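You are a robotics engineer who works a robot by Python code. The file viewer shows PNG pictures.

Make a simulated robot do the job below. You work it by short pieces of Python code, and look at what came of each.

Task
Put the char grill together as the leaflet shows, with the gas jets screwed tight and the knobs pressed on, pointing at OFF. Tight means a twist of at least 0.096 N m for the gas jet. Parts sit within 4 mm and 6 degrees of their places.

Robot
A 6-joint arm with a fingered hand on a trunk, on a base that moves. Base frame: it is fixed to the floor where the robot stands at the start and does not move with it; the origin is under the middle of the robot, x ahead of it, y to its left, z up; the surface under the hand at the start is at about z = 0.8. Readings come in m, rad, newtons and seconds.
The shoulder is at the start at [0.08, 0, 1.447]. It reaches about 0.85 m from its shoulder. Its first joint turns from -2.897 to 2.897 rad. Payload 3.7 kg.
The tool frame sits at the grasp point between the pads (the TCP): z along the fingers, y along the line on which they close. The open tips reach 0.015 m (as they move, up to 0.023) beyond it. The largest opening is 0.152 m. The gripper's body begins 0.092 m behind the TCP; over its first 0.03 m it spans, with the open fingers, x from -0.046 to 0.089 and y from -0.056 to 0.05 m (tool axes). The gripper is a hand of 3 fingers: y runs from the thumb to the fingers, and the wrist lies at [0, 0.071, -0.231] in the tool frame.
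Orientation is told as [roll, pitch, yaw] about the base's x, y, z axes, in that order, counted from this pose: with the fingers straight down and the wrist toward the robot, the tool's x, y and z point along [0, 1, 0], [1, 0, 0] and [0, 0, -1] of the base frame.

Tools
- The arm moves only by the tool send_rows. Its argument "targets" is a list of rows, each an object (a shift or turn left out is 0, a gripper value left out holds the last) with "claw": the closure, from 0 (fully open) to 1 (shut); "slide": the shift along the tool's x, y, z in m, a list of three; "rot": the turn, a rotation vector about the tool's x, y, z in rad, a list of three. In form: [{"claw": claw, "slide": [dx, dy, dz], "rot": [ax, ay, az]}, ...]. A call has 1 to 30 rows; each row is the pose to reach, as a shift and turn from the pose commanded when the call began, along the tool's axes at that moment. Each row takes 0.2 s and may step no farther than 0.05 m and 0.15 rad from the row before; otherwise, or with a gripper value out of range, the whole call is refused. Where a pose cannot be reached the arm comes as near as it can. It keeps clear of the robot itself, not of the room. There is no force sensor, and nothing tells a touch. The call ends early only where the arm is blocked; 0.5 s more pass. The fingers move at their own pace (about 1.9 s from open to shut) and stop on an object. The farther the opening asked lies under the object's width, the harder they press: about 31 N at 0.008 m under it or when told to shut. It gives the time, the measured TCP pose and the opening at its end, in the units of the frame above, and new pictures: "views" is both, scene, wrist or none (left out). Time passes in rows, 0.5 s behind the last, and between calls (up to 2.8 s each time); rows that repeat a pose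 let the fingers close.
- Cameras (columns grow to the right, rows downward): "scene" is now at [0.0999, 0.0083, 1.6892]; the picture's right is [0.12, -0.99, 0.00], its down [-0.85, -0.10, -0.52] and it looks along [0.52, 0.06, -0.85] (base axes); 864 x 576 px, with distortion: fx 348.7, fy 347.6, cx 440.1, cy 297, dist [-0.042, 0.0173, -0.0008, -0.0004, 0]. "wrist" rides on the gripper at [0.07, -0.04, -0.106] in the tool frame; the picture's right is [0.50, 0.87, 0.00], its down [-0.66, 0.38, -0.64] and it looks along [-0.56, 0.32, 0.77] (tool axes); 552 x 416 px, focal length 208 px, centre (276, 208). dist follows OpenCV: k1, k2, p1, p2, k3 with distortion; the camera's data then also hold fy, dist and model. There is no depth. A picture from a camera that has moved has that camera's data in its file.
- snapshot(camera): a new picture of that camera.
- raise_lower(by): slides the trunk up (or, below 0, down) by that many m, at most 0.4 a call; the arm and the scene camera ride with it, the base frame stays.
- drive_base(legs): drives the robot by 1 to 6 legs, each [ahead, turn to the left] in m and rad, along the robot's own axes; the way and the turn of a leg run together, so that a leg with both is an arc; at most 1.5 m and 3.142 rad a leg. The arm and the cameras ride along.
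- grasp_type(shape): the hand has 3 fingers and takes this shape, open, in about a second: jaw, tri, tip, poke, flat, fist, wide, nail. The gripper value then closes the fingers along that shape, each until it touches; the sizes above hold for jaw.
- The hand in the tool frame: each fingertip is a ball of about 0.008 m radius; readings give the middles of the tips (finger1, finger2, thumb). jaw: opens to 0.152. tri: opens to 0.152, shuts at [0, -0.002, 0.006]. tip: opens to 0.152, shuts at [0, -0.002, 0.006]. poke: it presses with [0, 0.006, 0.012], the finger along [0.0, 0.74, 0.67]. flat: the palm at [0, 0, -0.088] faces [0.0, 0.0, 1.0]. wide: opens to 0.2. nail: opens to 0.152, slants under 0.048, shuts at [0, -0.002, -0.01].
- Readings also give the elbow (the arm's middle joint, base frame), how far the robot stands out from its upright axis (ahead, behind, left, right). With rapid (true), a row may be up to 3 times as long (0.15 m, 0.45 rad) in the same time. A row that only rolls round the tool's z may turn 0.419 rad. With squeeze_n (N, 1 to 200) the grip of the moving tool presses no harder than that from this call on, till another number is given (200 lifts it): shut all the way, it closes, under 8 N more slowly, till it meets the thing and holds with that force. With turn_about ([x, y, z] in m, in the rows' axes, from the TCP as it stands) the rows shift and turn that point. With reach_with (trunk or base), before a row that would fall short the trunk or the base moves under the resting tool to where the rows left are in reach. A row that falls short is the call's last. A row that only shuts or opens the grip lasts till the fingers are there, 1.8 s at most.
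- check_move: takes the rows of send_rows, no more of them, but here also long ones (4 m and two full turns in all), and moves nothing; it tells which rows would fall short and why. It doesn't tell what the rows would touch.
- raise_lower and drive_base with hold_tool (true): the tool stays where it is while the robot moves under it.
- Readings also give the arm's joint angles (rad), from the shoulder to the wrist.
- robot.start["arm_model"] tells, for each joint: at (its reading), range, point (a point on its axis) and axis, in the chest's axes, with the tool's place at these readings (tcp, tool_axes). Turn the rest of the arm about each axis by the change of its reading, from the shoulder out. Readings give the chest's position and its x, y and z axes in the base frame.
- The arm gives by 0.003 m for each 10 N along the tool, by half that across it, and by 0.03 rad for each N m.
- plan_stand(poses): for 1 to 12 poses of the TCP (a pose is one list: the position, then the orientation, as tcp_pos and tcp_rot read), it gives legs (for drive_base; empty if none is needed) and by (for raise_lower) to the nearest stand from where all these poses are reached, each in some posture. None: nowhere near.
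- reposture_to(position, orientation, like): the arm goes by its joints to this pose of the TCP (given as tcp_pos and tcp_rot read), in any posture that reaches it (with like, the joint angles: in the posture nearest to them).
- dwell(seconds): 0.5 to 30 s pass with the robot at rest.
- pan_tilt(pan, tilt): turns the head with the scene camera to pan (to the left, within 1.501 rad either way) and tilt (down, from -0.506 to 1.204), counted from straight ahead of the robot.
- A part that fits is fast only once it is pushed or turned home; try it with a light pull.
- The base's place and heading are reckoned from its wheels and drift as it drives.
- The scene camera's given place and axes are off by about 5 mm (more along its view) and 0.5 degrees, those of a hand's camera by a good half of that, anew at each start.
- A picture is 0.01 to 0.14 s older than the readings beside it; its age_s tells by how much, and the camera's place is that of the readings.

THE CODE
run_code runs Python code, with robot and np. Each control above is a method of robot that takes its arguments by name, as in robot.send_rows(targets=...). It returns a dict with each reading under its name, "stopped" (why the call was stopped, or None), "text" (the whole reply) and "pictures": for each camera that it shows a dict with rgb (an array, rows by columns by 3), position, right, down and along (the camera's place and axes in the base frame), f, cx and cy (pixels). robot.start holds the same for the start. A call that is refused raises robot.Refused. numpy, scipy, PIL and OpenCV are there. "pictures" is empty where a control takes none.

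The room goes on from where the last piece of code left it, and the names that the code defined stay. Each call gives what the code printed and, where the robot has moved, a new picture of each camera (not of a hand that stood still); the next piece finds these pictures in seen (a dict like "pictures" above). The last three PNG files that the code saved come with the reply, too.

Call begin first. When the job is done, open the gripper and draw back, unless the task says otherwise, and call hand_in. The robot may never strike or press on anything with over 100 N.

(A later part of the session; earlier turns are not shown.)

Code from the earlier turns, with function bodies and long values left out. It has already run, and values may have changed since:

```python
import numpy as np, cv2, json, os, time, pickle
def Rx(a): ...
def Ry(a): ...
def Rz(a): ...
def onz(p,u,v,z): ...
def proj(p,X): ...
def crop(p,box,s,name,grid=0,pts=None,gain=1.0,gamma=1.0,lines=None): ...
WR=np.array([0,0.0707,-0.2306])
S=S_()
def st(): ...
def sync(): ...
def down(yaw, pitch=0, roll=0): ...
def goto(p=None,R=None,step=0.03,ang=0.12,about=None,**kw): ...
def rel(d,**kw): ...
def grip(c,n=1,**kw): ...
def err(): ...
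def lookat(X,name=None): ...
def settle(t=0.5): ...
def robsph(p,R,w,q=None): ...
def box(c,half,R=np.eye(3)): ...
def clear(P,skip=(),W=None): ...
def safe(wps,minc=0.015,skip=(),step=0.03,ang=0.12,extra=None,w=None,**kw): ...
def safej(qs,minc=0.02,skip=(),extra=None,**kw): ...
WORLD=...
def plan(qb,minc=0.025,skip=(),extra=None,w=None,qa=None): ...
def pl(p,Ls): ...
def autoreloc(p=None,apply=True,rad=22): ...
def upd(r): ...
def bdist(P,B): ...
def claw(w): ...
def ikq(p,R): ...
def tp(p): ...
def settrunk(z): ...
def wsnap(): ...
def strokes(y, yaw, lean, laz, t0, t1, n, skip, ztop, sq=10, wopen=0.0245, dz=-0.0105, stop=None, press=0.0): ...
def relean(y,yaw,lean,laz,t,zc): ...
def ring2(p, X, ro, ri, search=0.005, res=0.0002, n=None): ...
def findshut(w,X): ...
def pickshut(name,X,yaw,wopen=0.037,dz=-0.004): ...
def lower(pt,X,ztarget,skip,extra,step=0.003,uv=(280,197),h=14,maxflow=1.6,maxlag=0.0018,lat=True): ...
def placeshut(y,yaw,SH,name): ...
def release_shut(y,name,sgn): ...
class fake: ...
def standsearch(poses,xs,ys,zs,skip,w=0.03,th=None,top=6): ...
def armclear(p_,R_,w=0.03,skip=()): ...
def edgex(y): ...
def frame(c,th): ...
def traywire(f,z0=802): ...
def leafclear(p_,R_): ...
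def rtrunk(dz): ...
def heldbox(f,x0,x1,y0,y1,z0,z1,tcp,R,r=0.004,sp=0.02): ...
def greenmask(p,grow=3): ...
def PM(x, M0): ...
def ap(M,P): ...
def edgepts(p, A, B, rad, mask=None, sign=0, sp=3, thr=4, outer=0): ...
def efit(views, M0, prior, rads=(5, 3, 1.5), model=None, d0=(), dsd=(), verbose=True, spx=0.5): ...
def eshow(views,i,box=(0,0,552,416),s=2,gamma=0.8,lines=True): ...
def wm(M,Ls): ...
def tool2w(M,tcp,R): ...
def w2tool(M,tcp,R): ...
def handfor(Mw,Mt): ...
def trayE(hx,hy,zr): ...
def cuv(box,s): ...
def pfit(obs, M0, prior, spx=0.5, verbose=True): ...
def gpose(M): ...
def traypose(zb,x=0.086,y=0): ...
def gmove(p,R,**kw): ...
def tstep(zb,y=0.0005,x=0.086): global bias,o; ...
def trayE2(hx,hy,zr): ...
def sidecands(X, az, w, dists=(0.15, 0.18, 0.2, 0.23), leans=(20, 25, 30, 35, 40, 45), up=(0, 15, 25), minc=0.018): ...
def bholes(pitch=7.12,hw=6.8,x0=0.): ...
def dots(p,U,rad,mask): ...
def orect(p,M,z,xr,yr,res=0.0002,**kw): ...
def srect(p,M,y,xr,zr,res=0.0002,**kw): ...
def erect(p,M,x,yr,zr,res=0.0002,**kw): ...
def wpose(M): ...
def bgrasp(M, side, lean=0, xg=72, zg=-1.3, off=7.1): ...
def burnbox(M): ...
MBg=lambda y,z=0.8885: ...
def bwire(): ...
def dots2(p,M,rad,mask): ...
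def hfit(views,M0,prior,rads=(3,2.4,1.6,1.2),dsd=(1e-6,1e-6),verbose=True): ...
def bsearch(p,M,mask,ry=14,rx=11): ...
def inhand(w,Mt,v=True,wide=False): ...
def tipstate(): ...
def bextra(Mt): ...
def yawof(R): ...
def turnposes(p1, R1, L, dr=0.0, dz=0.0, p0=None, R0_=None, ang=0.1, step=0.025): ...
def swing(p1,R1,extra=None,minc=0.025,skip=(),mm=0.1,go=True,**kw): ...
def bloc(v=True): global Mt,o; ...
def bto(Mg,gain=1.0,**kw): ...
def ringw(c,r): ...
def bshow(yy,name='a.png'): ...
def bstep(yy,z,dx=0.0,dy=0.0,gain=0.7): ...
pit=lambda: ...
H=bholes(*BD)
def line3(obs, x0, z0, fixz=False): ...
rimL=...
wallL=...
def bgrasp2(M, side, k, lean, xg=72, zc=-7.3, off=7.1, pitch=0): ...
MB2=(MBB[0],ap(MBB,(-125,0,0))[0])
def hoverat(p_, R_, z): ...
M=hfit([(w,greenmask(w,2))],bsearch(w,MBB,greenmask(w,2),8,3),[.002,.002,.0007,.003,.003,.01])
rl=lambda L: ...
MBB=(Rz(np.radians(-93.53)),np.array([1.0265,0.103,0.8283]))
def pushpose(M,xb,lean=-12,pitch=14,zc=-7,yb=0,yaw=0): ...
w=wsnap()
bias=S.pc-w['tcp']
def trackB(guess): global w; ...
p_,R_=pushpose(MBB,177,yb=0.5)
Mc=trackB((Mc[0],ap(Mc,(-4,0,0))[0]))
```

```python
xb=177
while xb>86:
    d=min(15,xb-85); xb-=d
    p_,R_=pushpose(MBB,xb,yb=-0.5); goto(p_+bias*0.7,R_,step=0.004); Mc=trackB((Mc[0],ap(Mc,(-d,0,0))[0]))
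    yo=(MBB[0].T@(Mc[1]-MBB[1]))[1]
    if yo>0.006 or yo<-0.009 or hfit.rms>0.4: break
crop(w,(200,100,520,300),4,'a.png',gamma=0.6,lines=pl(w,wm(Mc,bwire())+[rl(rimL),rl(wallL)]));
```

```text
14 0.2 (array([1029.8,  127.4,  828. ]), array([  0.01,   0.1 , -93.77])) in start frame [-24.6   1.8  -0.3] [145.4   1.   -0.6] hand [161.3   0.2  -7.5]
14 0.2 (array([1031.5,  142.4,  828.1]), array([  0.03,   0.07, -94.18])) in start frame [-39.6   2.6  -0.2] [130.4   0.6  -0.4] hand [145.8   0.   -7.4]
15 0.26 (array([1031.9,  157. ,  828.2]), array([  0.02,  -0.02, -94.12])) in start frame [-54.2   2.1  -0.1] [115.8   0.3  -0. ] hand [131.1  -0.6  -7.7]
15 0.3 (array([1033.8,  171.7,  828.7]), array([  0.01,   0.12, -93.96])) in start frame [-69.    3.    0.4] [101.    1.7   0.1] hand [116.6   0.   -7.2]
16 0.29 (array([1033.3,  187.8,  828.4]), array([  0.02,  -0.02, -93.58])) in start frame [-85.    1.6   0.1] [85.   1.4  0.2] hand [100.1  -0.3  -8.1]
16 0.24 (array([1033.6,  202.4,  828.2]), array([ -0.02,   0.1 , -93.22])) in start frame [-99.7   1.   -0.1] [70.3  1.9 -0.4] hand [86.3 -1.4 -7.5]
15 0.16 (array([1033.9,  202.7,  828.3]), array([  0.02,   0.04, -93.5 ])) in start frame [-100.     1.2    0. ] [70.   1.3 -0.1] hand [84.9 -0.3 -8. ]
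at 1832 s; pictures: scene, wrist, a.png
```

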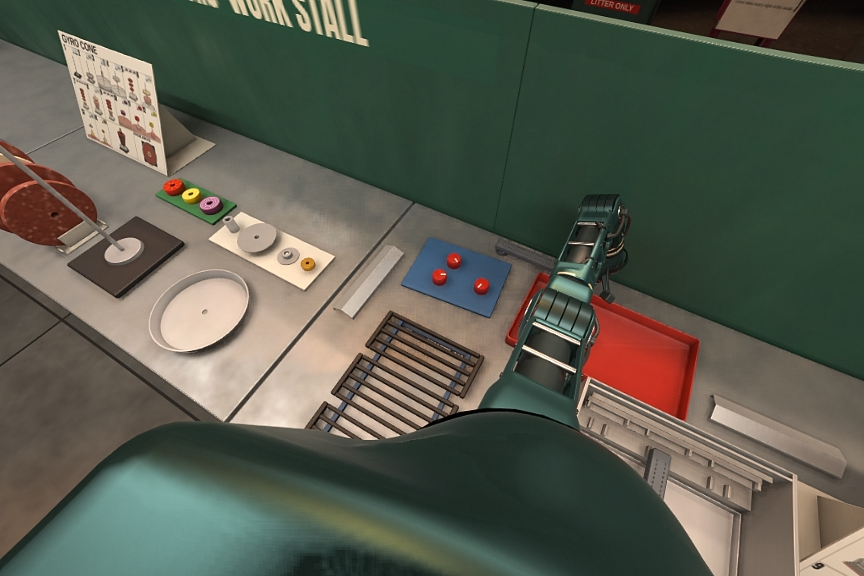

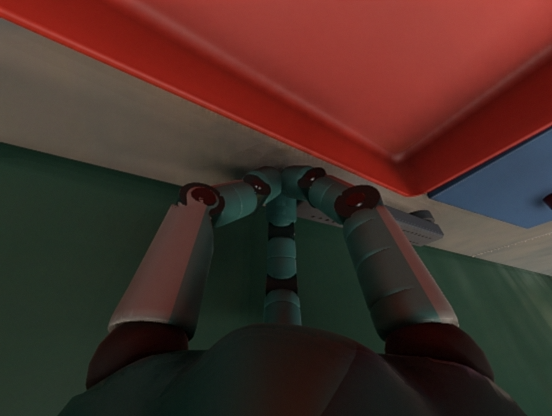

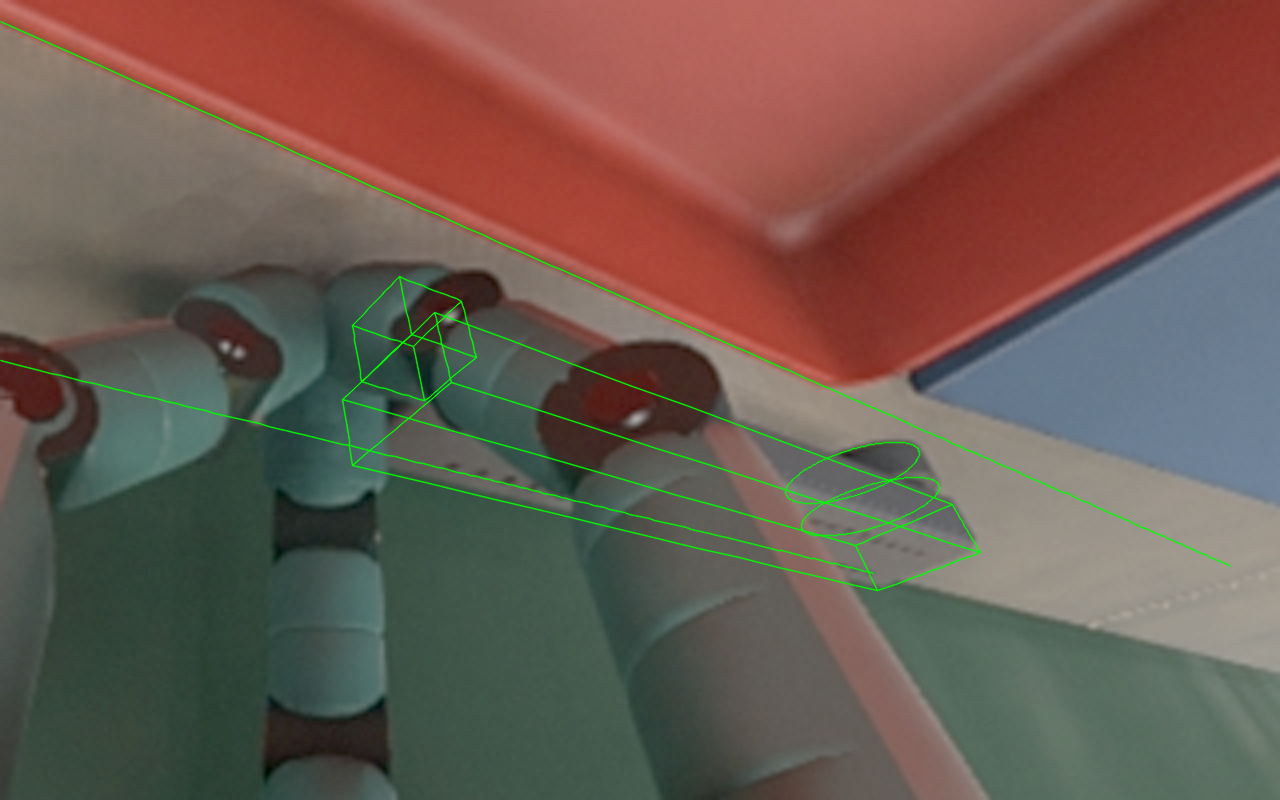

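```python
MB=(Rz(np.radians(-93.5)),np.array([1.0335,0.2027,0.8283])); WORLD['burnB']=burnbox(MB)
p_,R_=pushpose(MBB,95,yb=-0.5); goto(p_,R_,step=0.005); safe([(p_+[-0.004,0,0.03],R_),(p_+[-0.02,0.02,0.06],R_)],minc=0.003,step=0.012)
grip(claw(0.050),squeeze_n=200)
pg2,Rg2=bgrasp2(MB,1,1,-13,zc=-9,off=8.5)
P=robsph(pg2,Rg2,0.05,ikq(pg2,Rg2)[0]); P=np.r_[P,[[*(pg2+Rg2@WR),0.055]]]; print([round(float(bdist(P,WORLD[kk]).min()),4) for kk in ('wall','red','table','mat','burnB')])
up=-Rg2[:,2]
safe([(pg2+up*0.06+[-0.005,0,0],Rg2),(pg2+up*0.035,Rg2)],minc=0.005,step=0.015,ang=0.08); settle()
w=wsnap(); m=greenmask(w,2); M=hfit([(w,m)],bsearch(w,MB,m,6,8),[.003,.003,.0007,.003,.003,.03]); print(wpose(M))
crop(w,(100,0,500,320),3,'a.png',gamma=0.6,lines=pl(w,wm(M,bwire())+[rl(rimL),rl(wallL)]),pts=proj(w,ap(M,H)));
```

```text
[0.0082, 0.031, 0.0052, 0.0251, 0.0019]
hfit [44] rms 0.08 d [-0.6  0.1 -0.4] [ 0.04 -0.07  0.07] dims [7.15 6.7 ] sd [0.08 0.04 0.11] [0.09 0.16 0.06]
(array([1033.5,  203.6,  827.9]), array([  0.07,   0.04, -93.43]))
at 1839 s; pictures: scene, wrist, a.png
```

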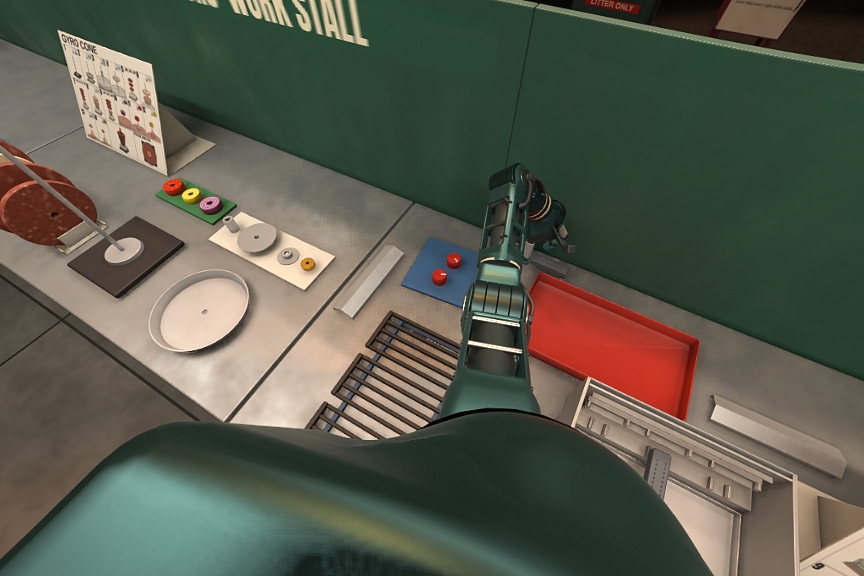

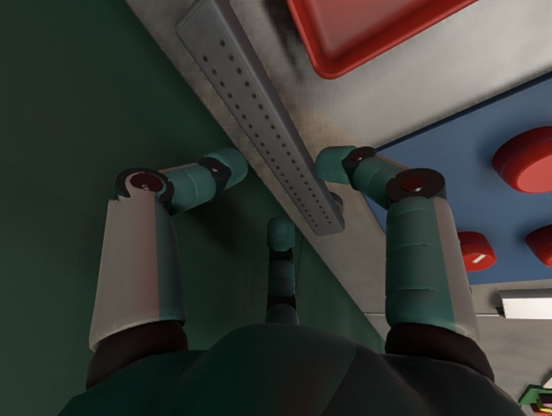

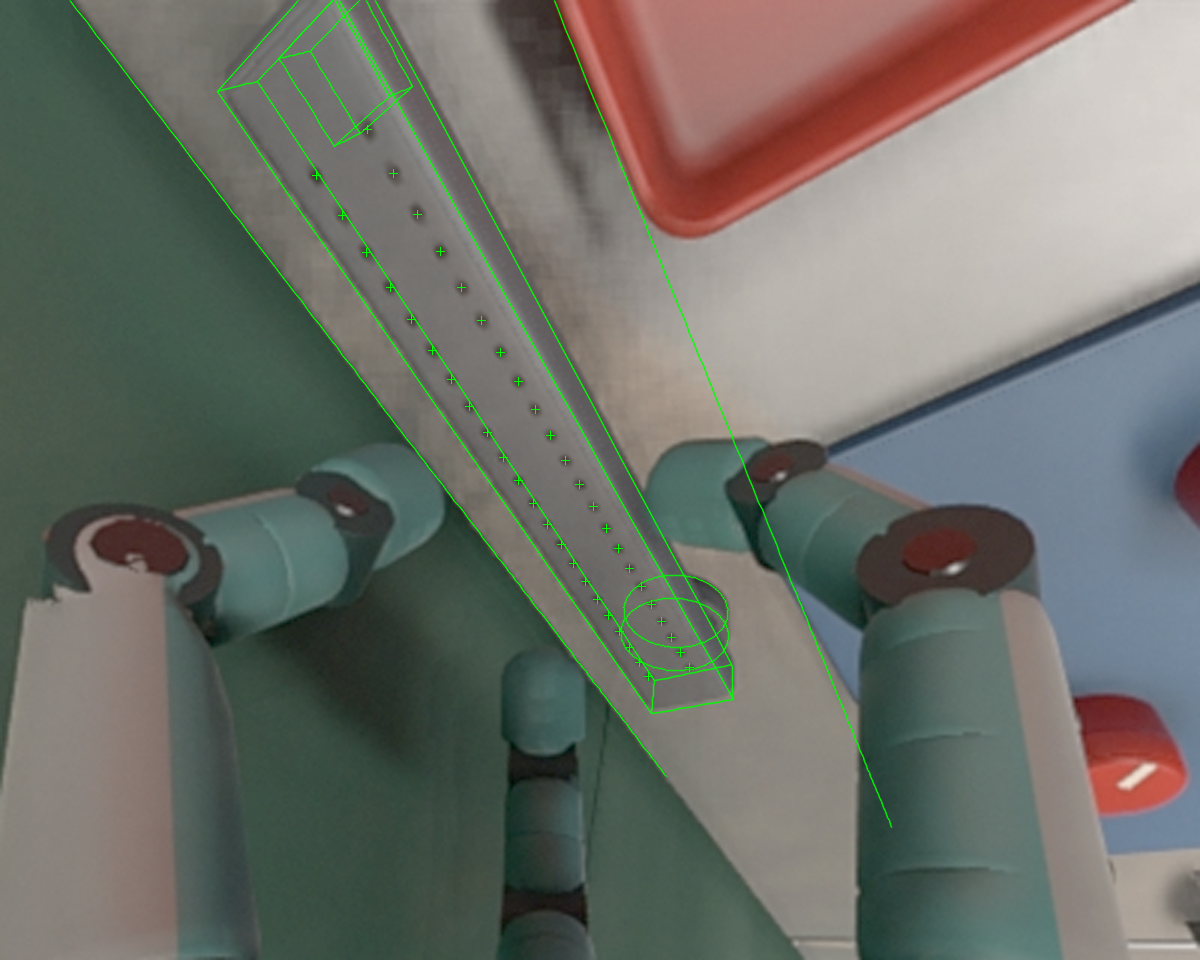

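```python
MB=(Rz(np.radians(-93.43)),M[1]); pg2,Rg2=bgrasp2(MB,1,1,-13,zc=-9,off=8.5); bias=S.pc-w['tcp']; print(bias)
grip(claw(0.056))
safe([(pg2+bias+[0,0,0.025],Rg2)],minc=0.002,step=0.006); w=wsnap(); bias=0.5*bias+0.5*(S.pc-w['tcp'])
safe([(pg2+bias,Rg2)],minc=0.001,step=0.006); settle(); w=wsnap(); Mt=inhand(w,w2tool(MB,w['tcp'],w['R'])); print(err(),wpose(tool2w(Mt,w['tcp'],w['R'])),ap(Mt,(72,0,-9))*1000,ap(w2tool(MB,pg2,Rg2),(72,0,-9))*1000)
for sq in (5,10):
    grip(1.0,squeeze_n=sq); grip(1.0,n=4); w=wsnap(); Mt=inhand(w,Mt); print(sq,*tipstate(),hfit.n,round(hfit.rms,2),wpose(tool2w(Mt,w['tcp'],w['R'])))
    print('  tips on burner',np.round((S.tips-Mt[1])@Mt[0]*1000,1).tolist())
goto(S.pc+[-0.002,0,0.012],step=0.004); settle(); w=wsnap(); Mt=inhand(w,Mt); print(*tipstate(),hfit.n,round(hfit.rms,2),wpose(tool2w(Mt,w['tcp'],w['R'])))
print('  tips on burner',np.round((S.tips-Mt[1])@Mt[0]*1000,1).tolist())
crop(w,(100,0,500,320),3,'a.png',gamma=0.6,pts=proj(tp(w),ap(Mt,H)));
```

```text
[ 0.0013 -0.0014 -0.0001]
(array([-0.1955,  1.4482,  1.3988]), array([ 0.1586,  0.161 , -0.3555])) (array([1033.7,  203.6,  829. ]), array([  0.31,   0.07, -93.39])) [[7.9044 3.7712 5.3695]] [[7.3612 4.25   6.    ]]
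hfit [44] rms 0.10 d [-0.5 -0.6 -0.3] [ 1.36 -2.56  0.43] dims [7.15 6.7 ] sd [0.05 0.03 0.08] [0.16 0.28 0.03]
5 w 15.4 r [38.8  8.   7.9] [6.1 6.2 5.6] 44 0.1 (array([1024.4,  204.4,  830.8]), array([  3.15,   0.33, -93.11]))
  tips on burner [[70.8, -21.0, -15.4], [64.5, 21.4, -8.4], [78.5, 20.6, -7.9]]
10 w 15.8 r [39.7  7.4  7.4] [5.8 5.3 4.8] 44 0.09 (array([1023.9,  204.4,  831. ]), array([  4.28,   0.38, -93.11]))
  tips on burner [[71.6, -21.8, -15.1], [64.9, 21.0, -8.2], [77.6, 21.2, -7.6]]
w 15.3 r [39.7  7.1  6.9] [5.8 6.5 4.5] 44 0.07 (array([1021. ,  200.6,  845.5]), array([  6.79,   4.54, -92.91]))
  tips on burner [[71.6, -21.8, -13.4], [64.9, 21.6, -10.0], [76.7, 20.8, -7.2]]
at 1849 s; pictures: scene, wrist, a.png
```

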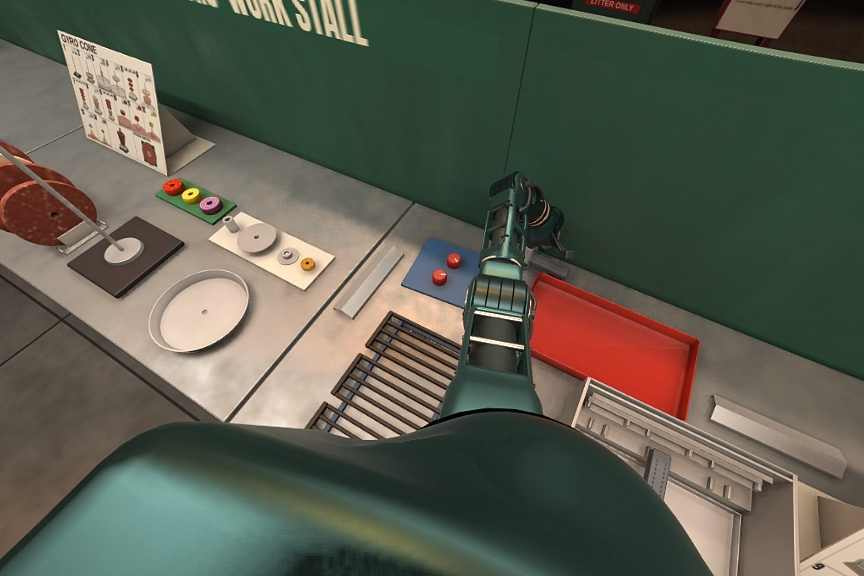

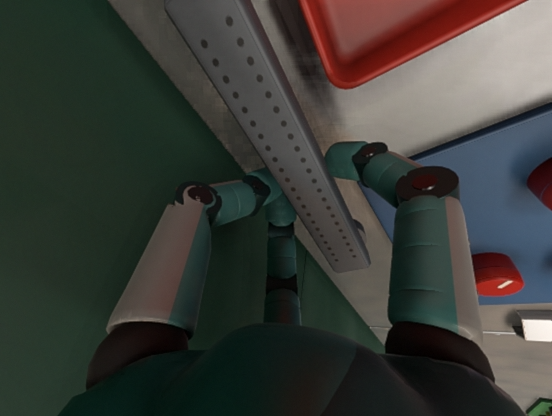

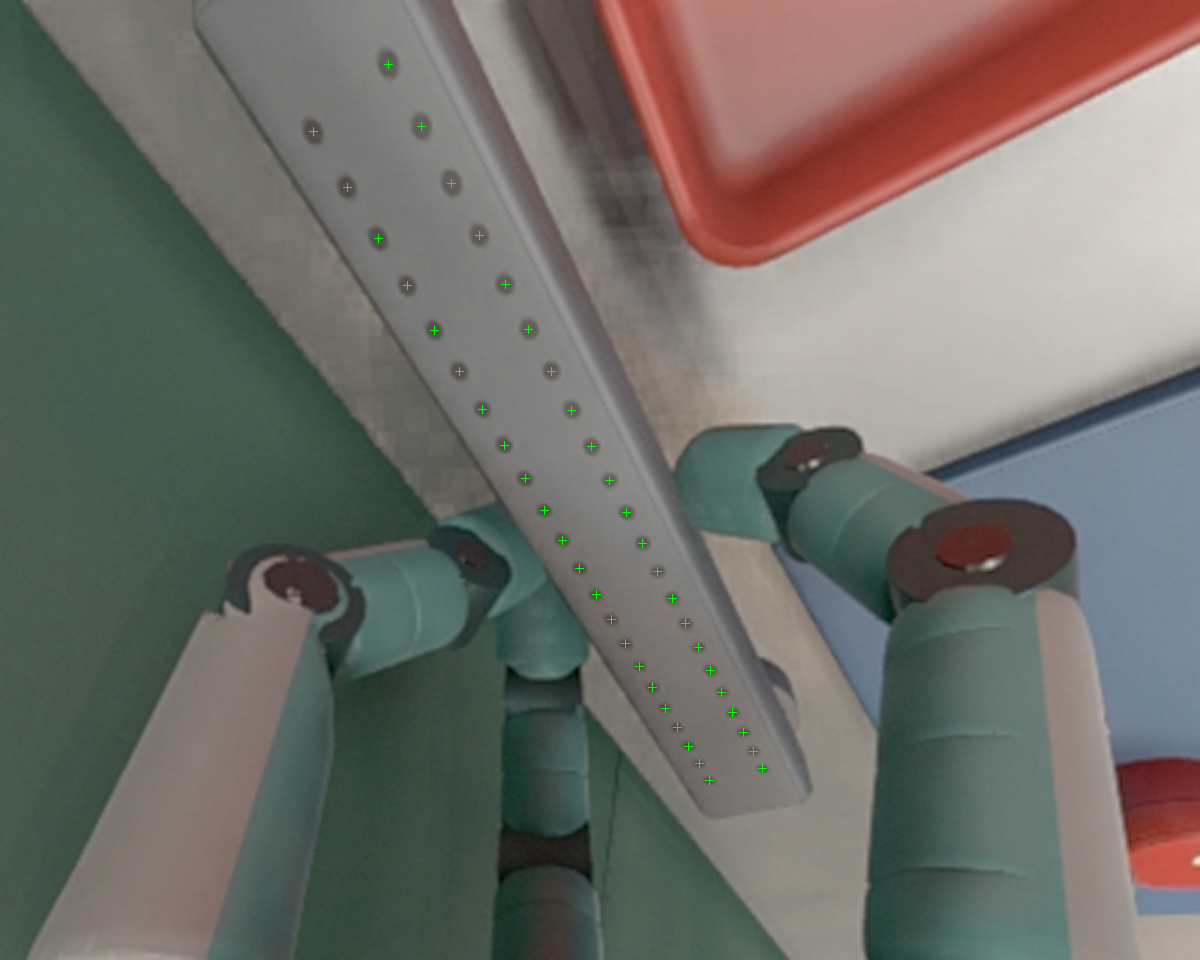

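```python
Mw=tool2w(Mt,w['tcp'],w['R']); c0=ap(Mw,(72,0,0))[0]; print(c0)
Mg=(Rz(np.radians(-96.0)),np.array([1.0215,0.228,0.8283])); c1=ap(Mg,(72,0,0))[0]; dR=Rz(np.radians(-96.0+92.91))
pn=c1+dR@(S.pc-c0); pn[2]=S.pc[2]-0.007; Rn=dR@S.Rc
goto(S.pc-[0,0,0.007],step=0.004); goto(pn,Rn,step=0.005,ang=0.02); w=wsnap(); Mt=inhand(w,Mt); print(wpose(tool2w(Mt,w['tcp'],w['R'])))
rel([0,0,-0.0045],step=0.003); w=wsnap(); Mt=inhand(w,Mt); print(wpose(tool2w(Mt,w['tcp'],w['R'])))
grip(claw(0.07),squeeze_n=200); w=wsnap(); Mt=inhand(w,Mt); MB=tool2w(Mt,w['tcp'],w['R']); print(*tipstate(),wpose(MB))
crop(w,(100,0,500,320),3,'a.png',gamma=0.6,pts=proj(tp(w),ap(Mt,H)));
```

```text
[1.0174 0.1289 0.8398]
(array([1021.8,  230.3,  837.7]), array([  7.24,   2.86, -96.07]))
(array([1022.7,  230.9,  835.2]), array([  6.91,   2.33, -96.17]))
w 70.1 r [42.4 44.5 43.7] [5.  6.1 5.8] (array([1021.8,  232.1,  828. ]), array([  0.52,   0.14, -92.14]))
at 1853 s; pictures: scene, wrist, a.png
```

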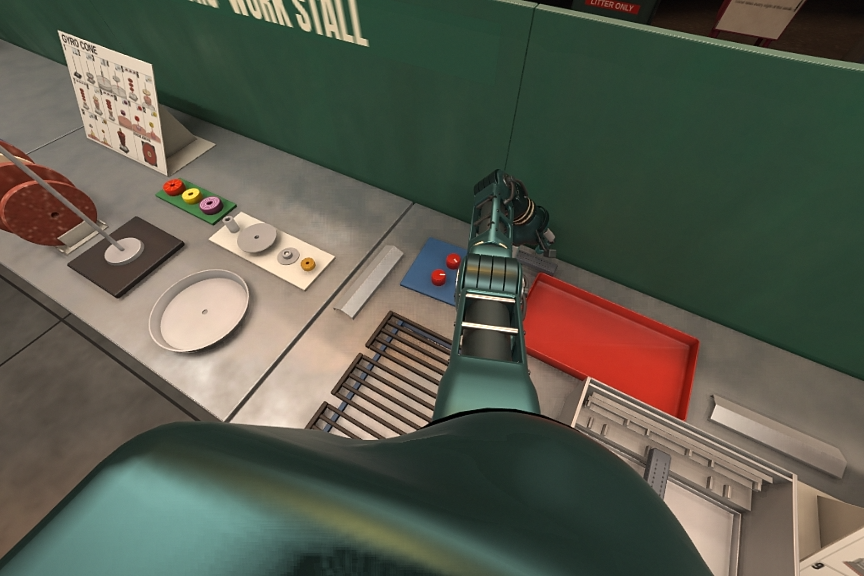

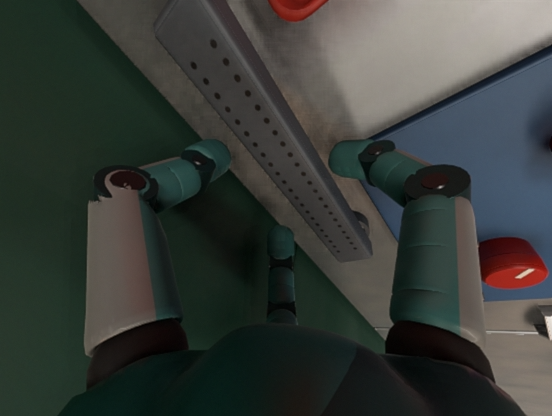

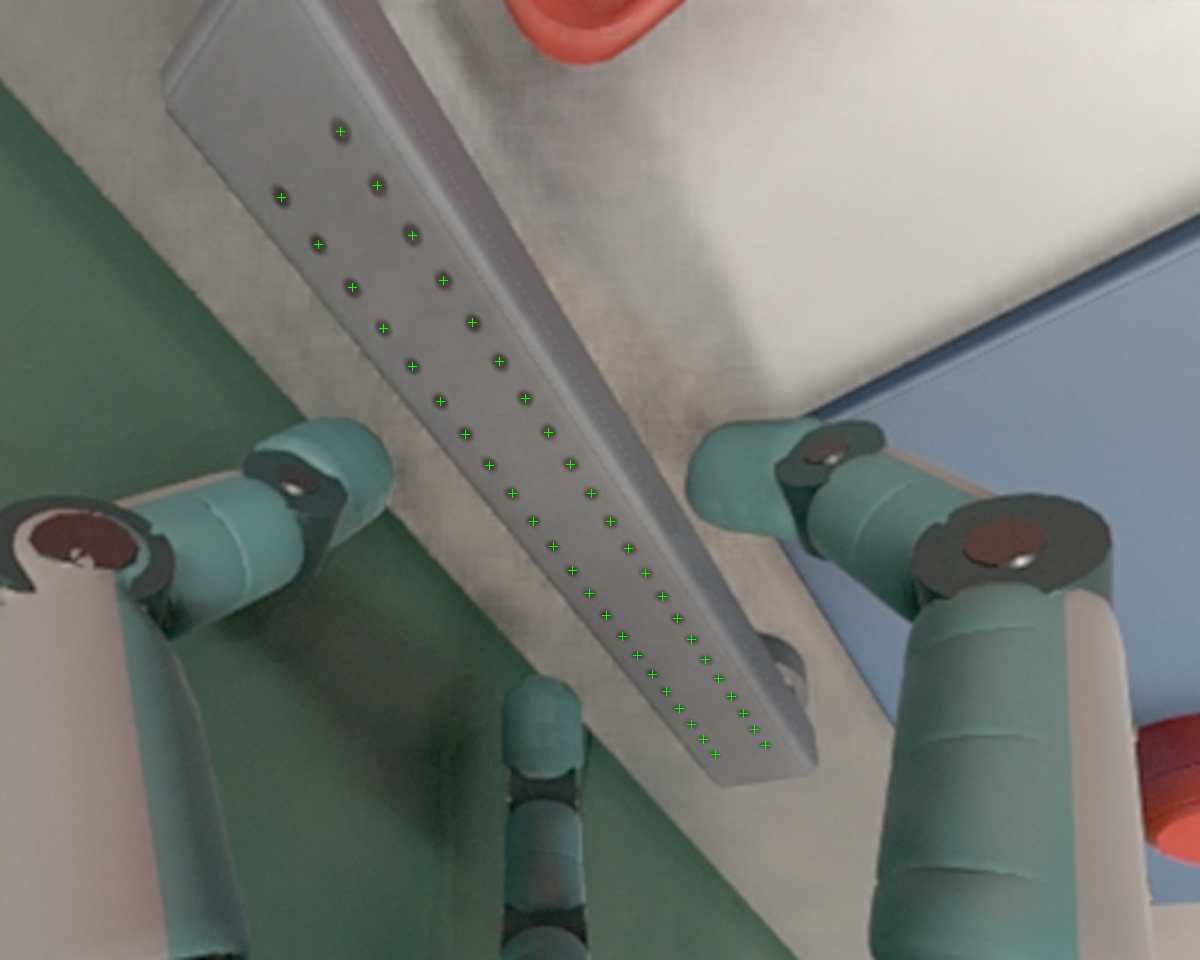

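```python
MB=(Rz(np.radians(-92.14)),MB[1]); WORLD['burnB']=burnbox(MB)
print(WORLD['mat'])
for lean in (-8,-10,-12,-14):
    p_,R_=bgrasp2(MB,-1,0,lean,xg=75,zc=-8,off=9.5); q,m=ikq(p_,R_); P=robsph(p_,R_,0.054,q); P=np.r_[P,[[*(p_+R_@WR),0.055]]]
    print(lean,round(np.degrees(yawof(R_))),np.round(q,2),round(m,2),round(ikq(p_+[-0.02,0,0.08],R_)[1],2),[round(float(bdist(P,WORLD[kk]).min()),4) for kk in ('wall','red','table','mat','burnB')],clear(P,('wall','red','table','burnB','mat')))
```

```text
(array([0.9075, 0.2725, 0.8025]), array([0.0875, 0.1125, 0.0025]), array([[ 0.9988, -0.05  ,  0.    ],
       [ 0.05  ,  0.9988,  0.    ],
       [ 0.    ,  0.    ,  1.    ]]))
-8 178 [-0.26  0.67  0.    1.16 -0.22 -1.02 -2.86] 0.14 0.08 [0.0019, 0.0132, 0.0077, 0.0027, 0.0032] (np.float64(0.06205013392525744), 'K3')
-10 178 [-0.26  0.64  0.    1.2  -0.23 -1.   -2.85] 0.15 0.09 [0.0039, 0.0124, 0.0068, 0.0018, 0.0031] (np.float64(0.05999682895675335), 'K3')
-12 178 [-0.27  0.62  0.    1.24 -0.24 -0.98 -2.84] 0.16 0.09 [0.0059, 0.0117, 0.0058, 0.0008, 0.0029] (np.float64(0.05798630206884308), 'K3')
-14 178 [-0.27  0.59  0.    1.27 -0.26 -0.95 -2.83] 0.17 0.1 [0.008, 0.0111, 0.0049, -0.0001, 0.0027] (np.float64(0.05602499928038541), 'K3')
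at 1853 s; pictures: none, as the robot has not moved
```

```python
safe([(S.pc+[-0.003,0,0.03],None),(S.pc+[-0.05,0,0.08],None)],minc=0.001,step=0.01)
grip(claw(0.053))
pg2,Rg2=bgrasp2(MB,-1,0,-12,xg=75,zc=-7.5,off=9.3)
safe([(pg2+[-0.04,0,0.07],Rg2)],minc=0.01,step=0.02); safe([(pg2+[-0.004,0,0.03],Rg2)],minc=0.004,step=0.01); settle()
w=wsnap(); m=greenmask(w,2); M=hfit([(w,m)],bsearch(w,MB,m,6,8),[.003,.003,.0007,.003,.003,.03]); print(wpose(M)); print(S.pc-w['tcp'],err())
crop(w,(0,0,552,330),2.5,'a.png',gamma=0.6,lines=pl(w,wm(M,bwire())+[rl(rimL),rl(wallL)]),pts=proj(w,ap(M,H)));
```

```text
hfit [44] rms 0.07 d [ 0.3 -0.1 -0. ] [-0.02 -0.   -0.16] dims [7.15 6.7 ] sd [0.06 0.04 0.11] [0.1  0.16 0.03]
(array([1022.7,  232.8,  828. ]), array([  0.  ,  -0.02, -92.3 ]))
[ 0.0001 -0.002  -0.0006] (array([0.468 , 1.7033, 1.4636]), array([-0.223 ,  0.0341, -0.3305]))
at 1863 s; pictures: scene, wrist, a.png
```

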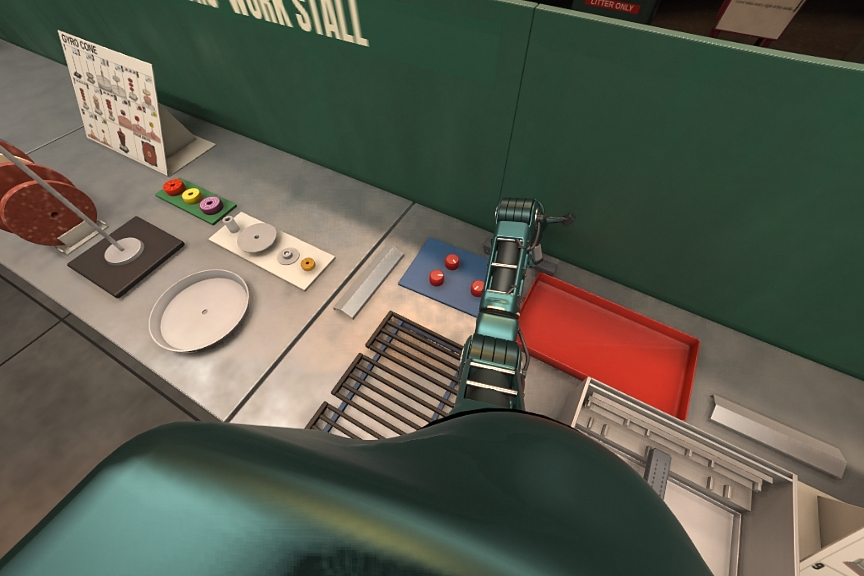

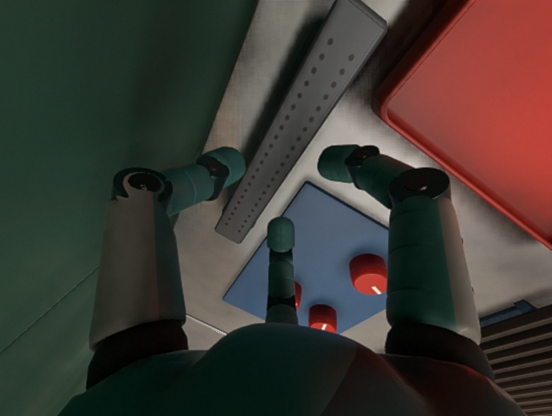

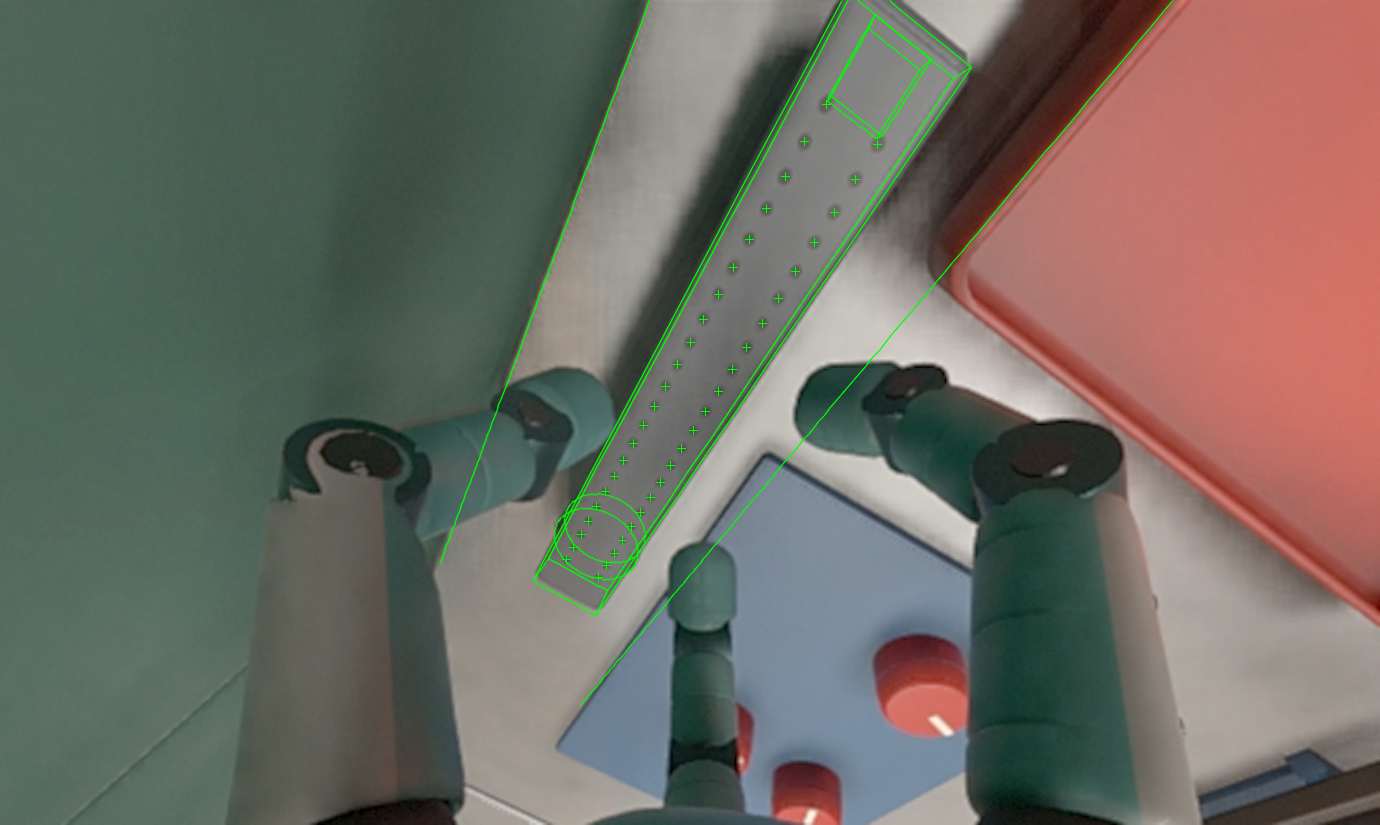

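```python
c=cuv((0,0),2.5); print('mat corner now',onz(w,*c(768,454),0.805),onz(w,*c(556,746),0.805))
MB=(Rz(np.radians(-92.3)),M[1]); pg2,Rg2=bgrasp2(MB,-1,0,-12,xg=75,zc=-7.5,off=9.3); bias=S.pc-w['tcp']
safe([(pg2+bias+[0,0,0.015],Rg2)],minc=0.001,step=0.005); w=wsnap(); bias=0.5*bias+0.5*(S.pc-w['tcp'])
safe([(pg2+bias,Rg2)],minc=0.0,step=0.005,skip=('mat',)); settle(); w=wsnap(); Mt=inhand(w,w2tool(MB,w['tcp'],w['R'])); print(err(),wpose(tool2w(Mt,w['tcp'],w['R'])))
def tob(): print('  tips on burner',np.round((S.tips-Mt[1])@Mt[0]*1000,1).tolist())
tob()
for sq in (5,10):
    grip(1.0,squeeze_n=sq); grip(1.0,n=4); w=wsnap(); Mt=inhand(w,Mt); print(sq,*tipstate(),hfit.n,round(hfit.rms,2),wpose(tool2w(Mt,w['tcp'],w['R']))); tob()
goto(S.pc+[-0.001,0,0.012],step=0.004); settle(); w=wsnap(); Mt=inhand(w,Mt); print(*tipstate(),hfit.n,round(hfit.rms,2),wpose(tool2w(Mt,w['tcp'],w['R']))); tob()
crop(w,(100,0,500,320),3,'a.png',gamma=0.6,pts=proj(tp(w),ap(Mt,H)));
```

```text
mat corner now [0.9856 0.1646 0.805 ] [0.9878 0.3921 0.805 ]
(array([-0.3724,  1.2829,  0.1212]), array([-0.223 ,  0.0344, -0.1705])) (array([1021.9,  232.1,  828. ]), array([ -0.05,  -0.03, -92.29]))
  tips on burner [[105.1, -24.3, -13.9], [45.5, -24.7, -13.8], [74.9, 26.6, -3.8]]
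hfit [44] rms 0.07 d [ 0.5 -0.6 -0.3] [0.05 0.14 0.45] dims [7.15 6.7 ] sd [0.03 0.05 0.09] [0.41 0.08 0.03]
5 w 32.0 r [13.8 11.5 37. ] [4.3 8.2 7.1] 44 0.07 (array([1030.5,  231.1,  828.6]), array([  0.  ,   0.04, -92.13]))
  tips on burner [[85.3, -22.6, -10.4], [63.6, -21.1, -14.2], [74.2, 20.8, -4.1]]
10 w 32.9 r [11.   9.7 37. ] [2.3 6.2 7.1] 44 0.07 (array([1030.9,  230.5,  828.5]), array([  0.08,  -0.02, -92.14]))
  tips on burner [[82.4, -22.9, -8.8], [65.0, -21.4, -12.5], [74.1, 20.0, -4.7]]
w 32.8 r [ 9.4  9.3 37. ] [2.2 5.7 7.1] 44 0.07 (array([1028.8,  228. ,  844.2]), array([  1.53,   3.18, -91.08]))
  tips on burner [[80.7, -22.5, -6.9], [64.9, -21.3, -11.2], [74.1, 19.8, -4.5]]
at 1872 s; pictures: scene, wrist, a.png
```

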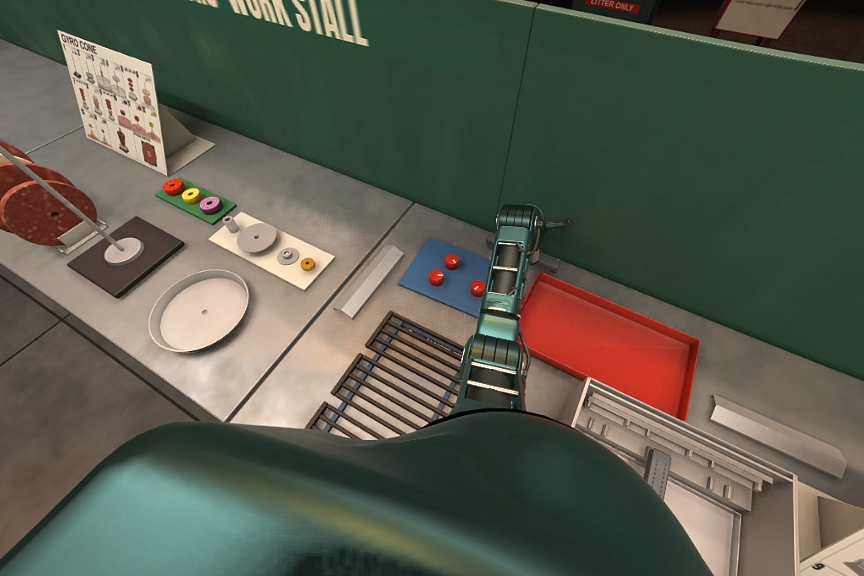

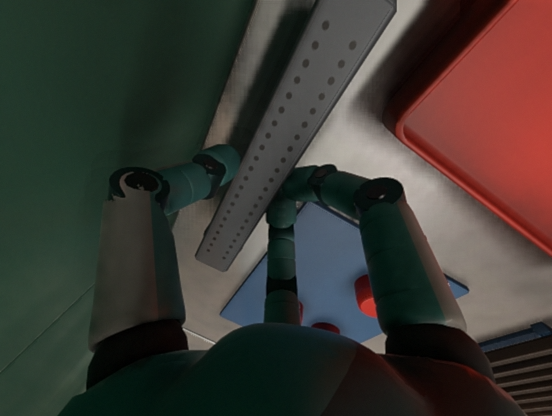

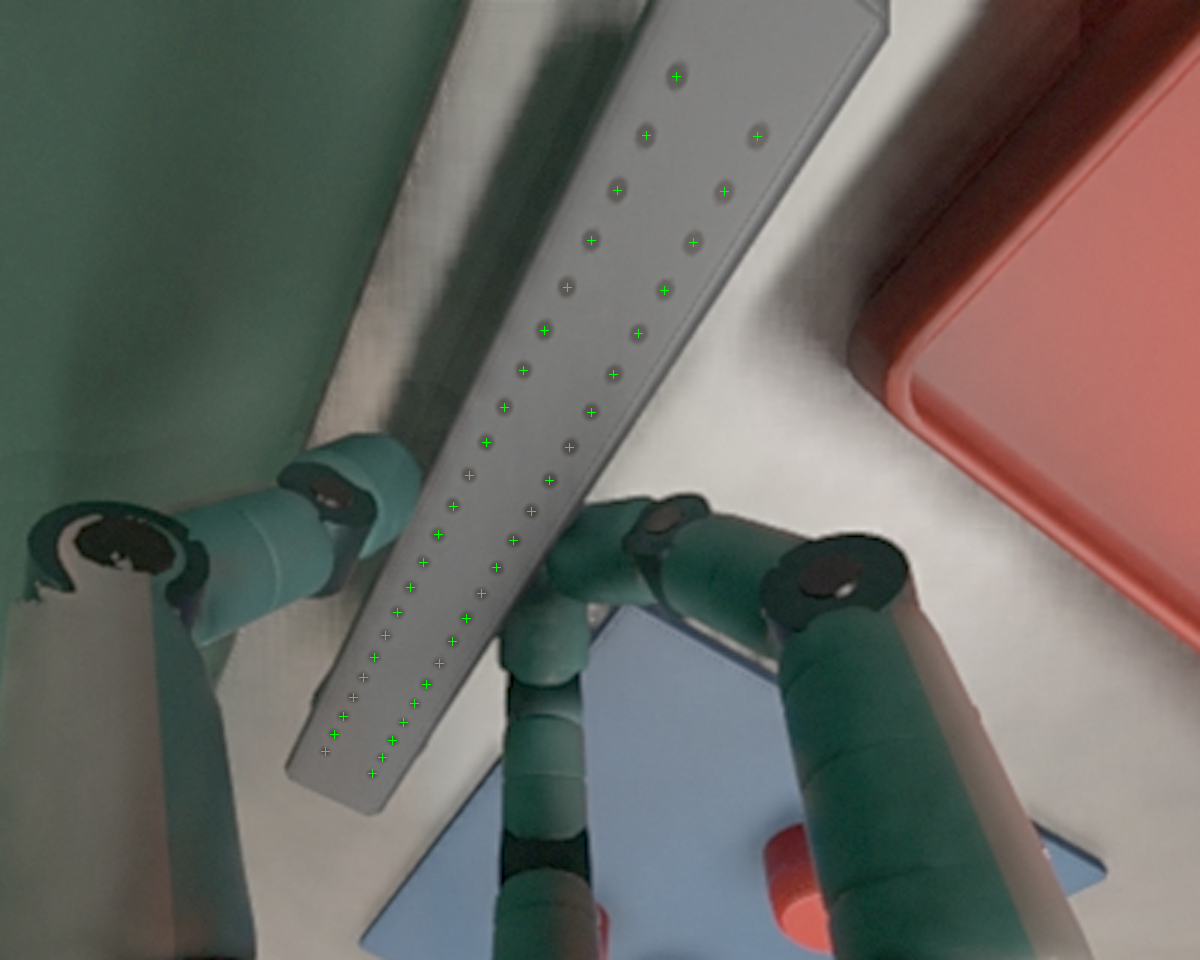

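```python
WORLD['mat']=box([0.899,0.278,0.8025],[0.089,0.115,0.0025])
grip(1.0,squeeze_n=18); grip(1.0,n=4); w=wsnap(); Mt=inhand(w,Mt); print(*tipstate(),wpose(tool2w(Mt,w['tcp'],w['R']))); tob()
for k in range(3):
    goto(S.pc+[-0.001,0,0.008],step=0.004); settle(1.5); w=wsnap(); Mt=inhand(w,Mt); print(*tipstate(),wpose(tool2w(Mt,w['tcp'],w['R']))); tob()
```

```text
w 31.9 r [ 7.8  8.2 37. ] [1.2 5.1 7.1] (array([1026.3,  228.3,  848.4]), array([  2.33,   6.34, -89.5 ]))
  tips on burner [[78.7, -21.6, -5.1], [65.1, -21.1, -10.7], [74.1, 19.3, -4.8]]
w 31.9 r [ 7.8  8.2 37. ] [1.2 5.1 7.1] (array([1025.5,  228.6,  855.2]), array([  2.42,   6.33, -89.51]))
  tips on burner [[78.7, -21.6, -5.1], [65.0, -21.1, -10.6], [74.1, 19.3, -4.8]]
w 32.3 r [ 7.8  8.2 37. ] [1.2 5.1 7.1] (array([1024.6,  228.3,  864.3]), array([  2.69,   6.51, -89.45]))
  tips on burner [[78.6, -21.5, -5.0], [65.0, -21.1, -10.7], [74.0, 19.4, -5.0]]
w 32.3 r [ 7.8  8.2 37. ] [1.2 5.1 7.1] (array([1023.3,  228.5,  871.9]), array([  2.82,   6.48, -89.47]))
  tips on burner [[78.6, -21.5, -4.9], [65.0, -21.0, -10.6], [74.0, 19.5, -5.0]]
at 1882 s; pictures: scene, wrist
```

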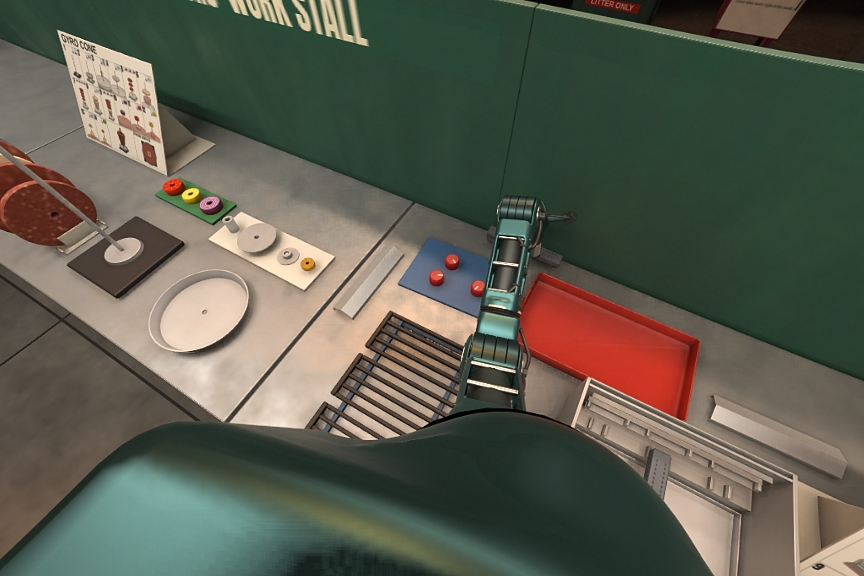

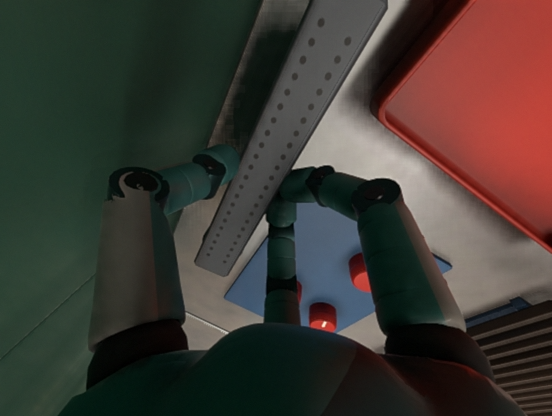

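```python
WORLD.pop('burnB'); BX=bextra(Mt)
safe([(S.pc+[-0.004,0,0.03],None),([0.93,0.15,0.92],None)],minc=0.004,extra=BX,step=0.012)
def trunkhold(z):
    pc,Rc=S.pc.copy(),S.Rc.copy()
    with fake(*S.base,z): q,m=ikq(pc,Rc)
    if m<0.05: raise RuntimeError('not reachable there %f'%m)
    r=upd(robot.raise_lower(by=float(z-S.chest[2]),hold_tool=True)); settle(); sync(); print('moved',np.round((S.p-pc)*1000,1),S.chest[2])
safe([([0.90,0.13,0.92],Rz(np.radians(-20))@S.Rc)],minc=0.01,extra=BX,step=0.012,ang=0.06)
trunkhold(1.478); st(); w=wsnap(); Mt=inhand(w,Mt); tob()
p_,R_=handfor((Rz(0.1),np.array([0.78,0.1,0.95])),Mt); print(ikq(p_,R_))
ps=swing(p_,R_,BX,minc=0.03,go=False,ang=0.08)
```

```text
moved [-0.2  0.5  0.5] 1.4759
t 1891.3 p [0.8998 0.1305 0.9205] rpy [0.     0.209  2.7523] w 0.033 q [-0.354  0.288  0.     1.316 -0.672 -0.948 -2.231] chest [0.3376 0.0614 1.4759] base [ 0.3376  0.0614 -0.0467]
  tips on burner [[79.2, -21.7, -5.1], [65.1, -20.9, -10.3], [72.5, 19.9, -4.8]]
(array([ 0.1261,  0.3689,  0.    ,  1.3075,  0.8536, -1.7274,  1.3996]), np.float64(0.2797305581553986))
Traceback (most recent call last):
  File "code176", line 11, in <module>
    ps=swing(p_,R_,BX,minc=0.03,go=False,ang=0.08)
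RuntimeError: no swing (0.0207, 'red', 0.12)
at 1891 s; pictures: scene, wrist
```

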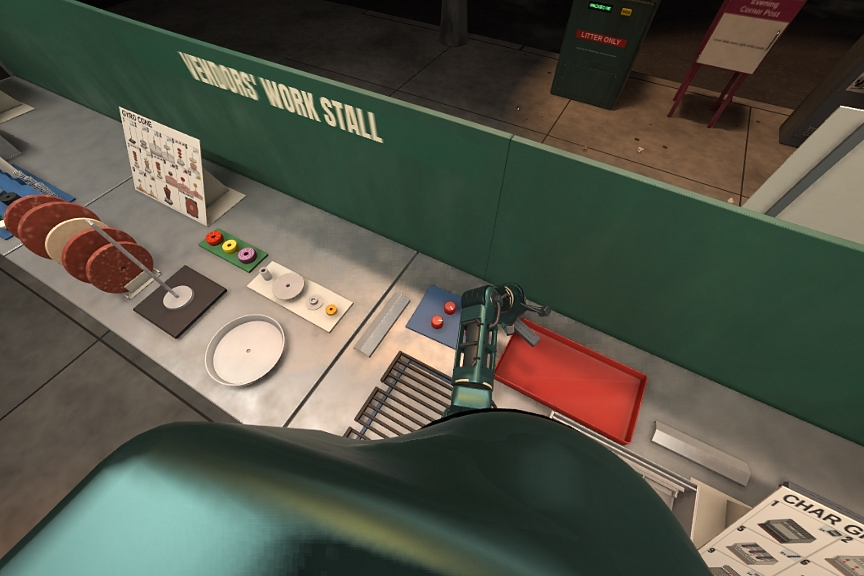

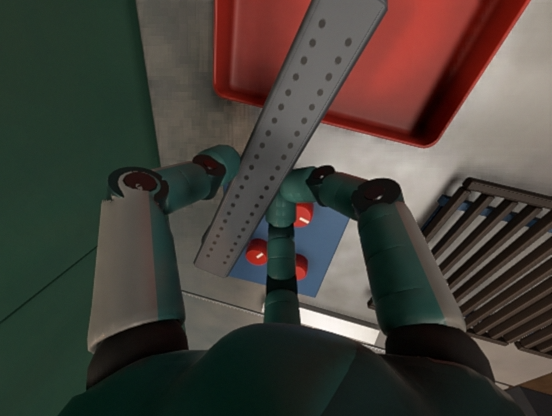

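```python
safe([([0.88,0.13,0.97],None)],minc=0.02,extra=BX,step=0.015)
p_,R_=handfor((Rz(0.1),np.array([0.80,0.12,1.0])),Mt); print(ikq(p_,R_))
ps=swing(p_,R_,BX,minc=0.035,ang=0.08); w=wsnap(); Mt=inhand(w,Mt); tob(); print(wpose(tool2w(Mt,w['tcp'],w['R']))); st()
```

```text
(array([ 0.0728,  0.4325,  0.    ,  1.3932,  0.8717, -1.7849,  1.5499]), np.float64(0.22222655591388452))
Traceback (most recent call last):
  File "code177", line 3, in <module>
    ps=swing(p_,R_,BX,minc=0.035,ang=0.08); w=wsnap(); Mt=inhand(w,Mt); tob(); print(wpose(tool2w(Mt,w['tcp'],w['R']))); st()
RuntimeError: no swing (0.0199, 'wall', 0.13)
at 1893 s; pictures: scene, wrist
```

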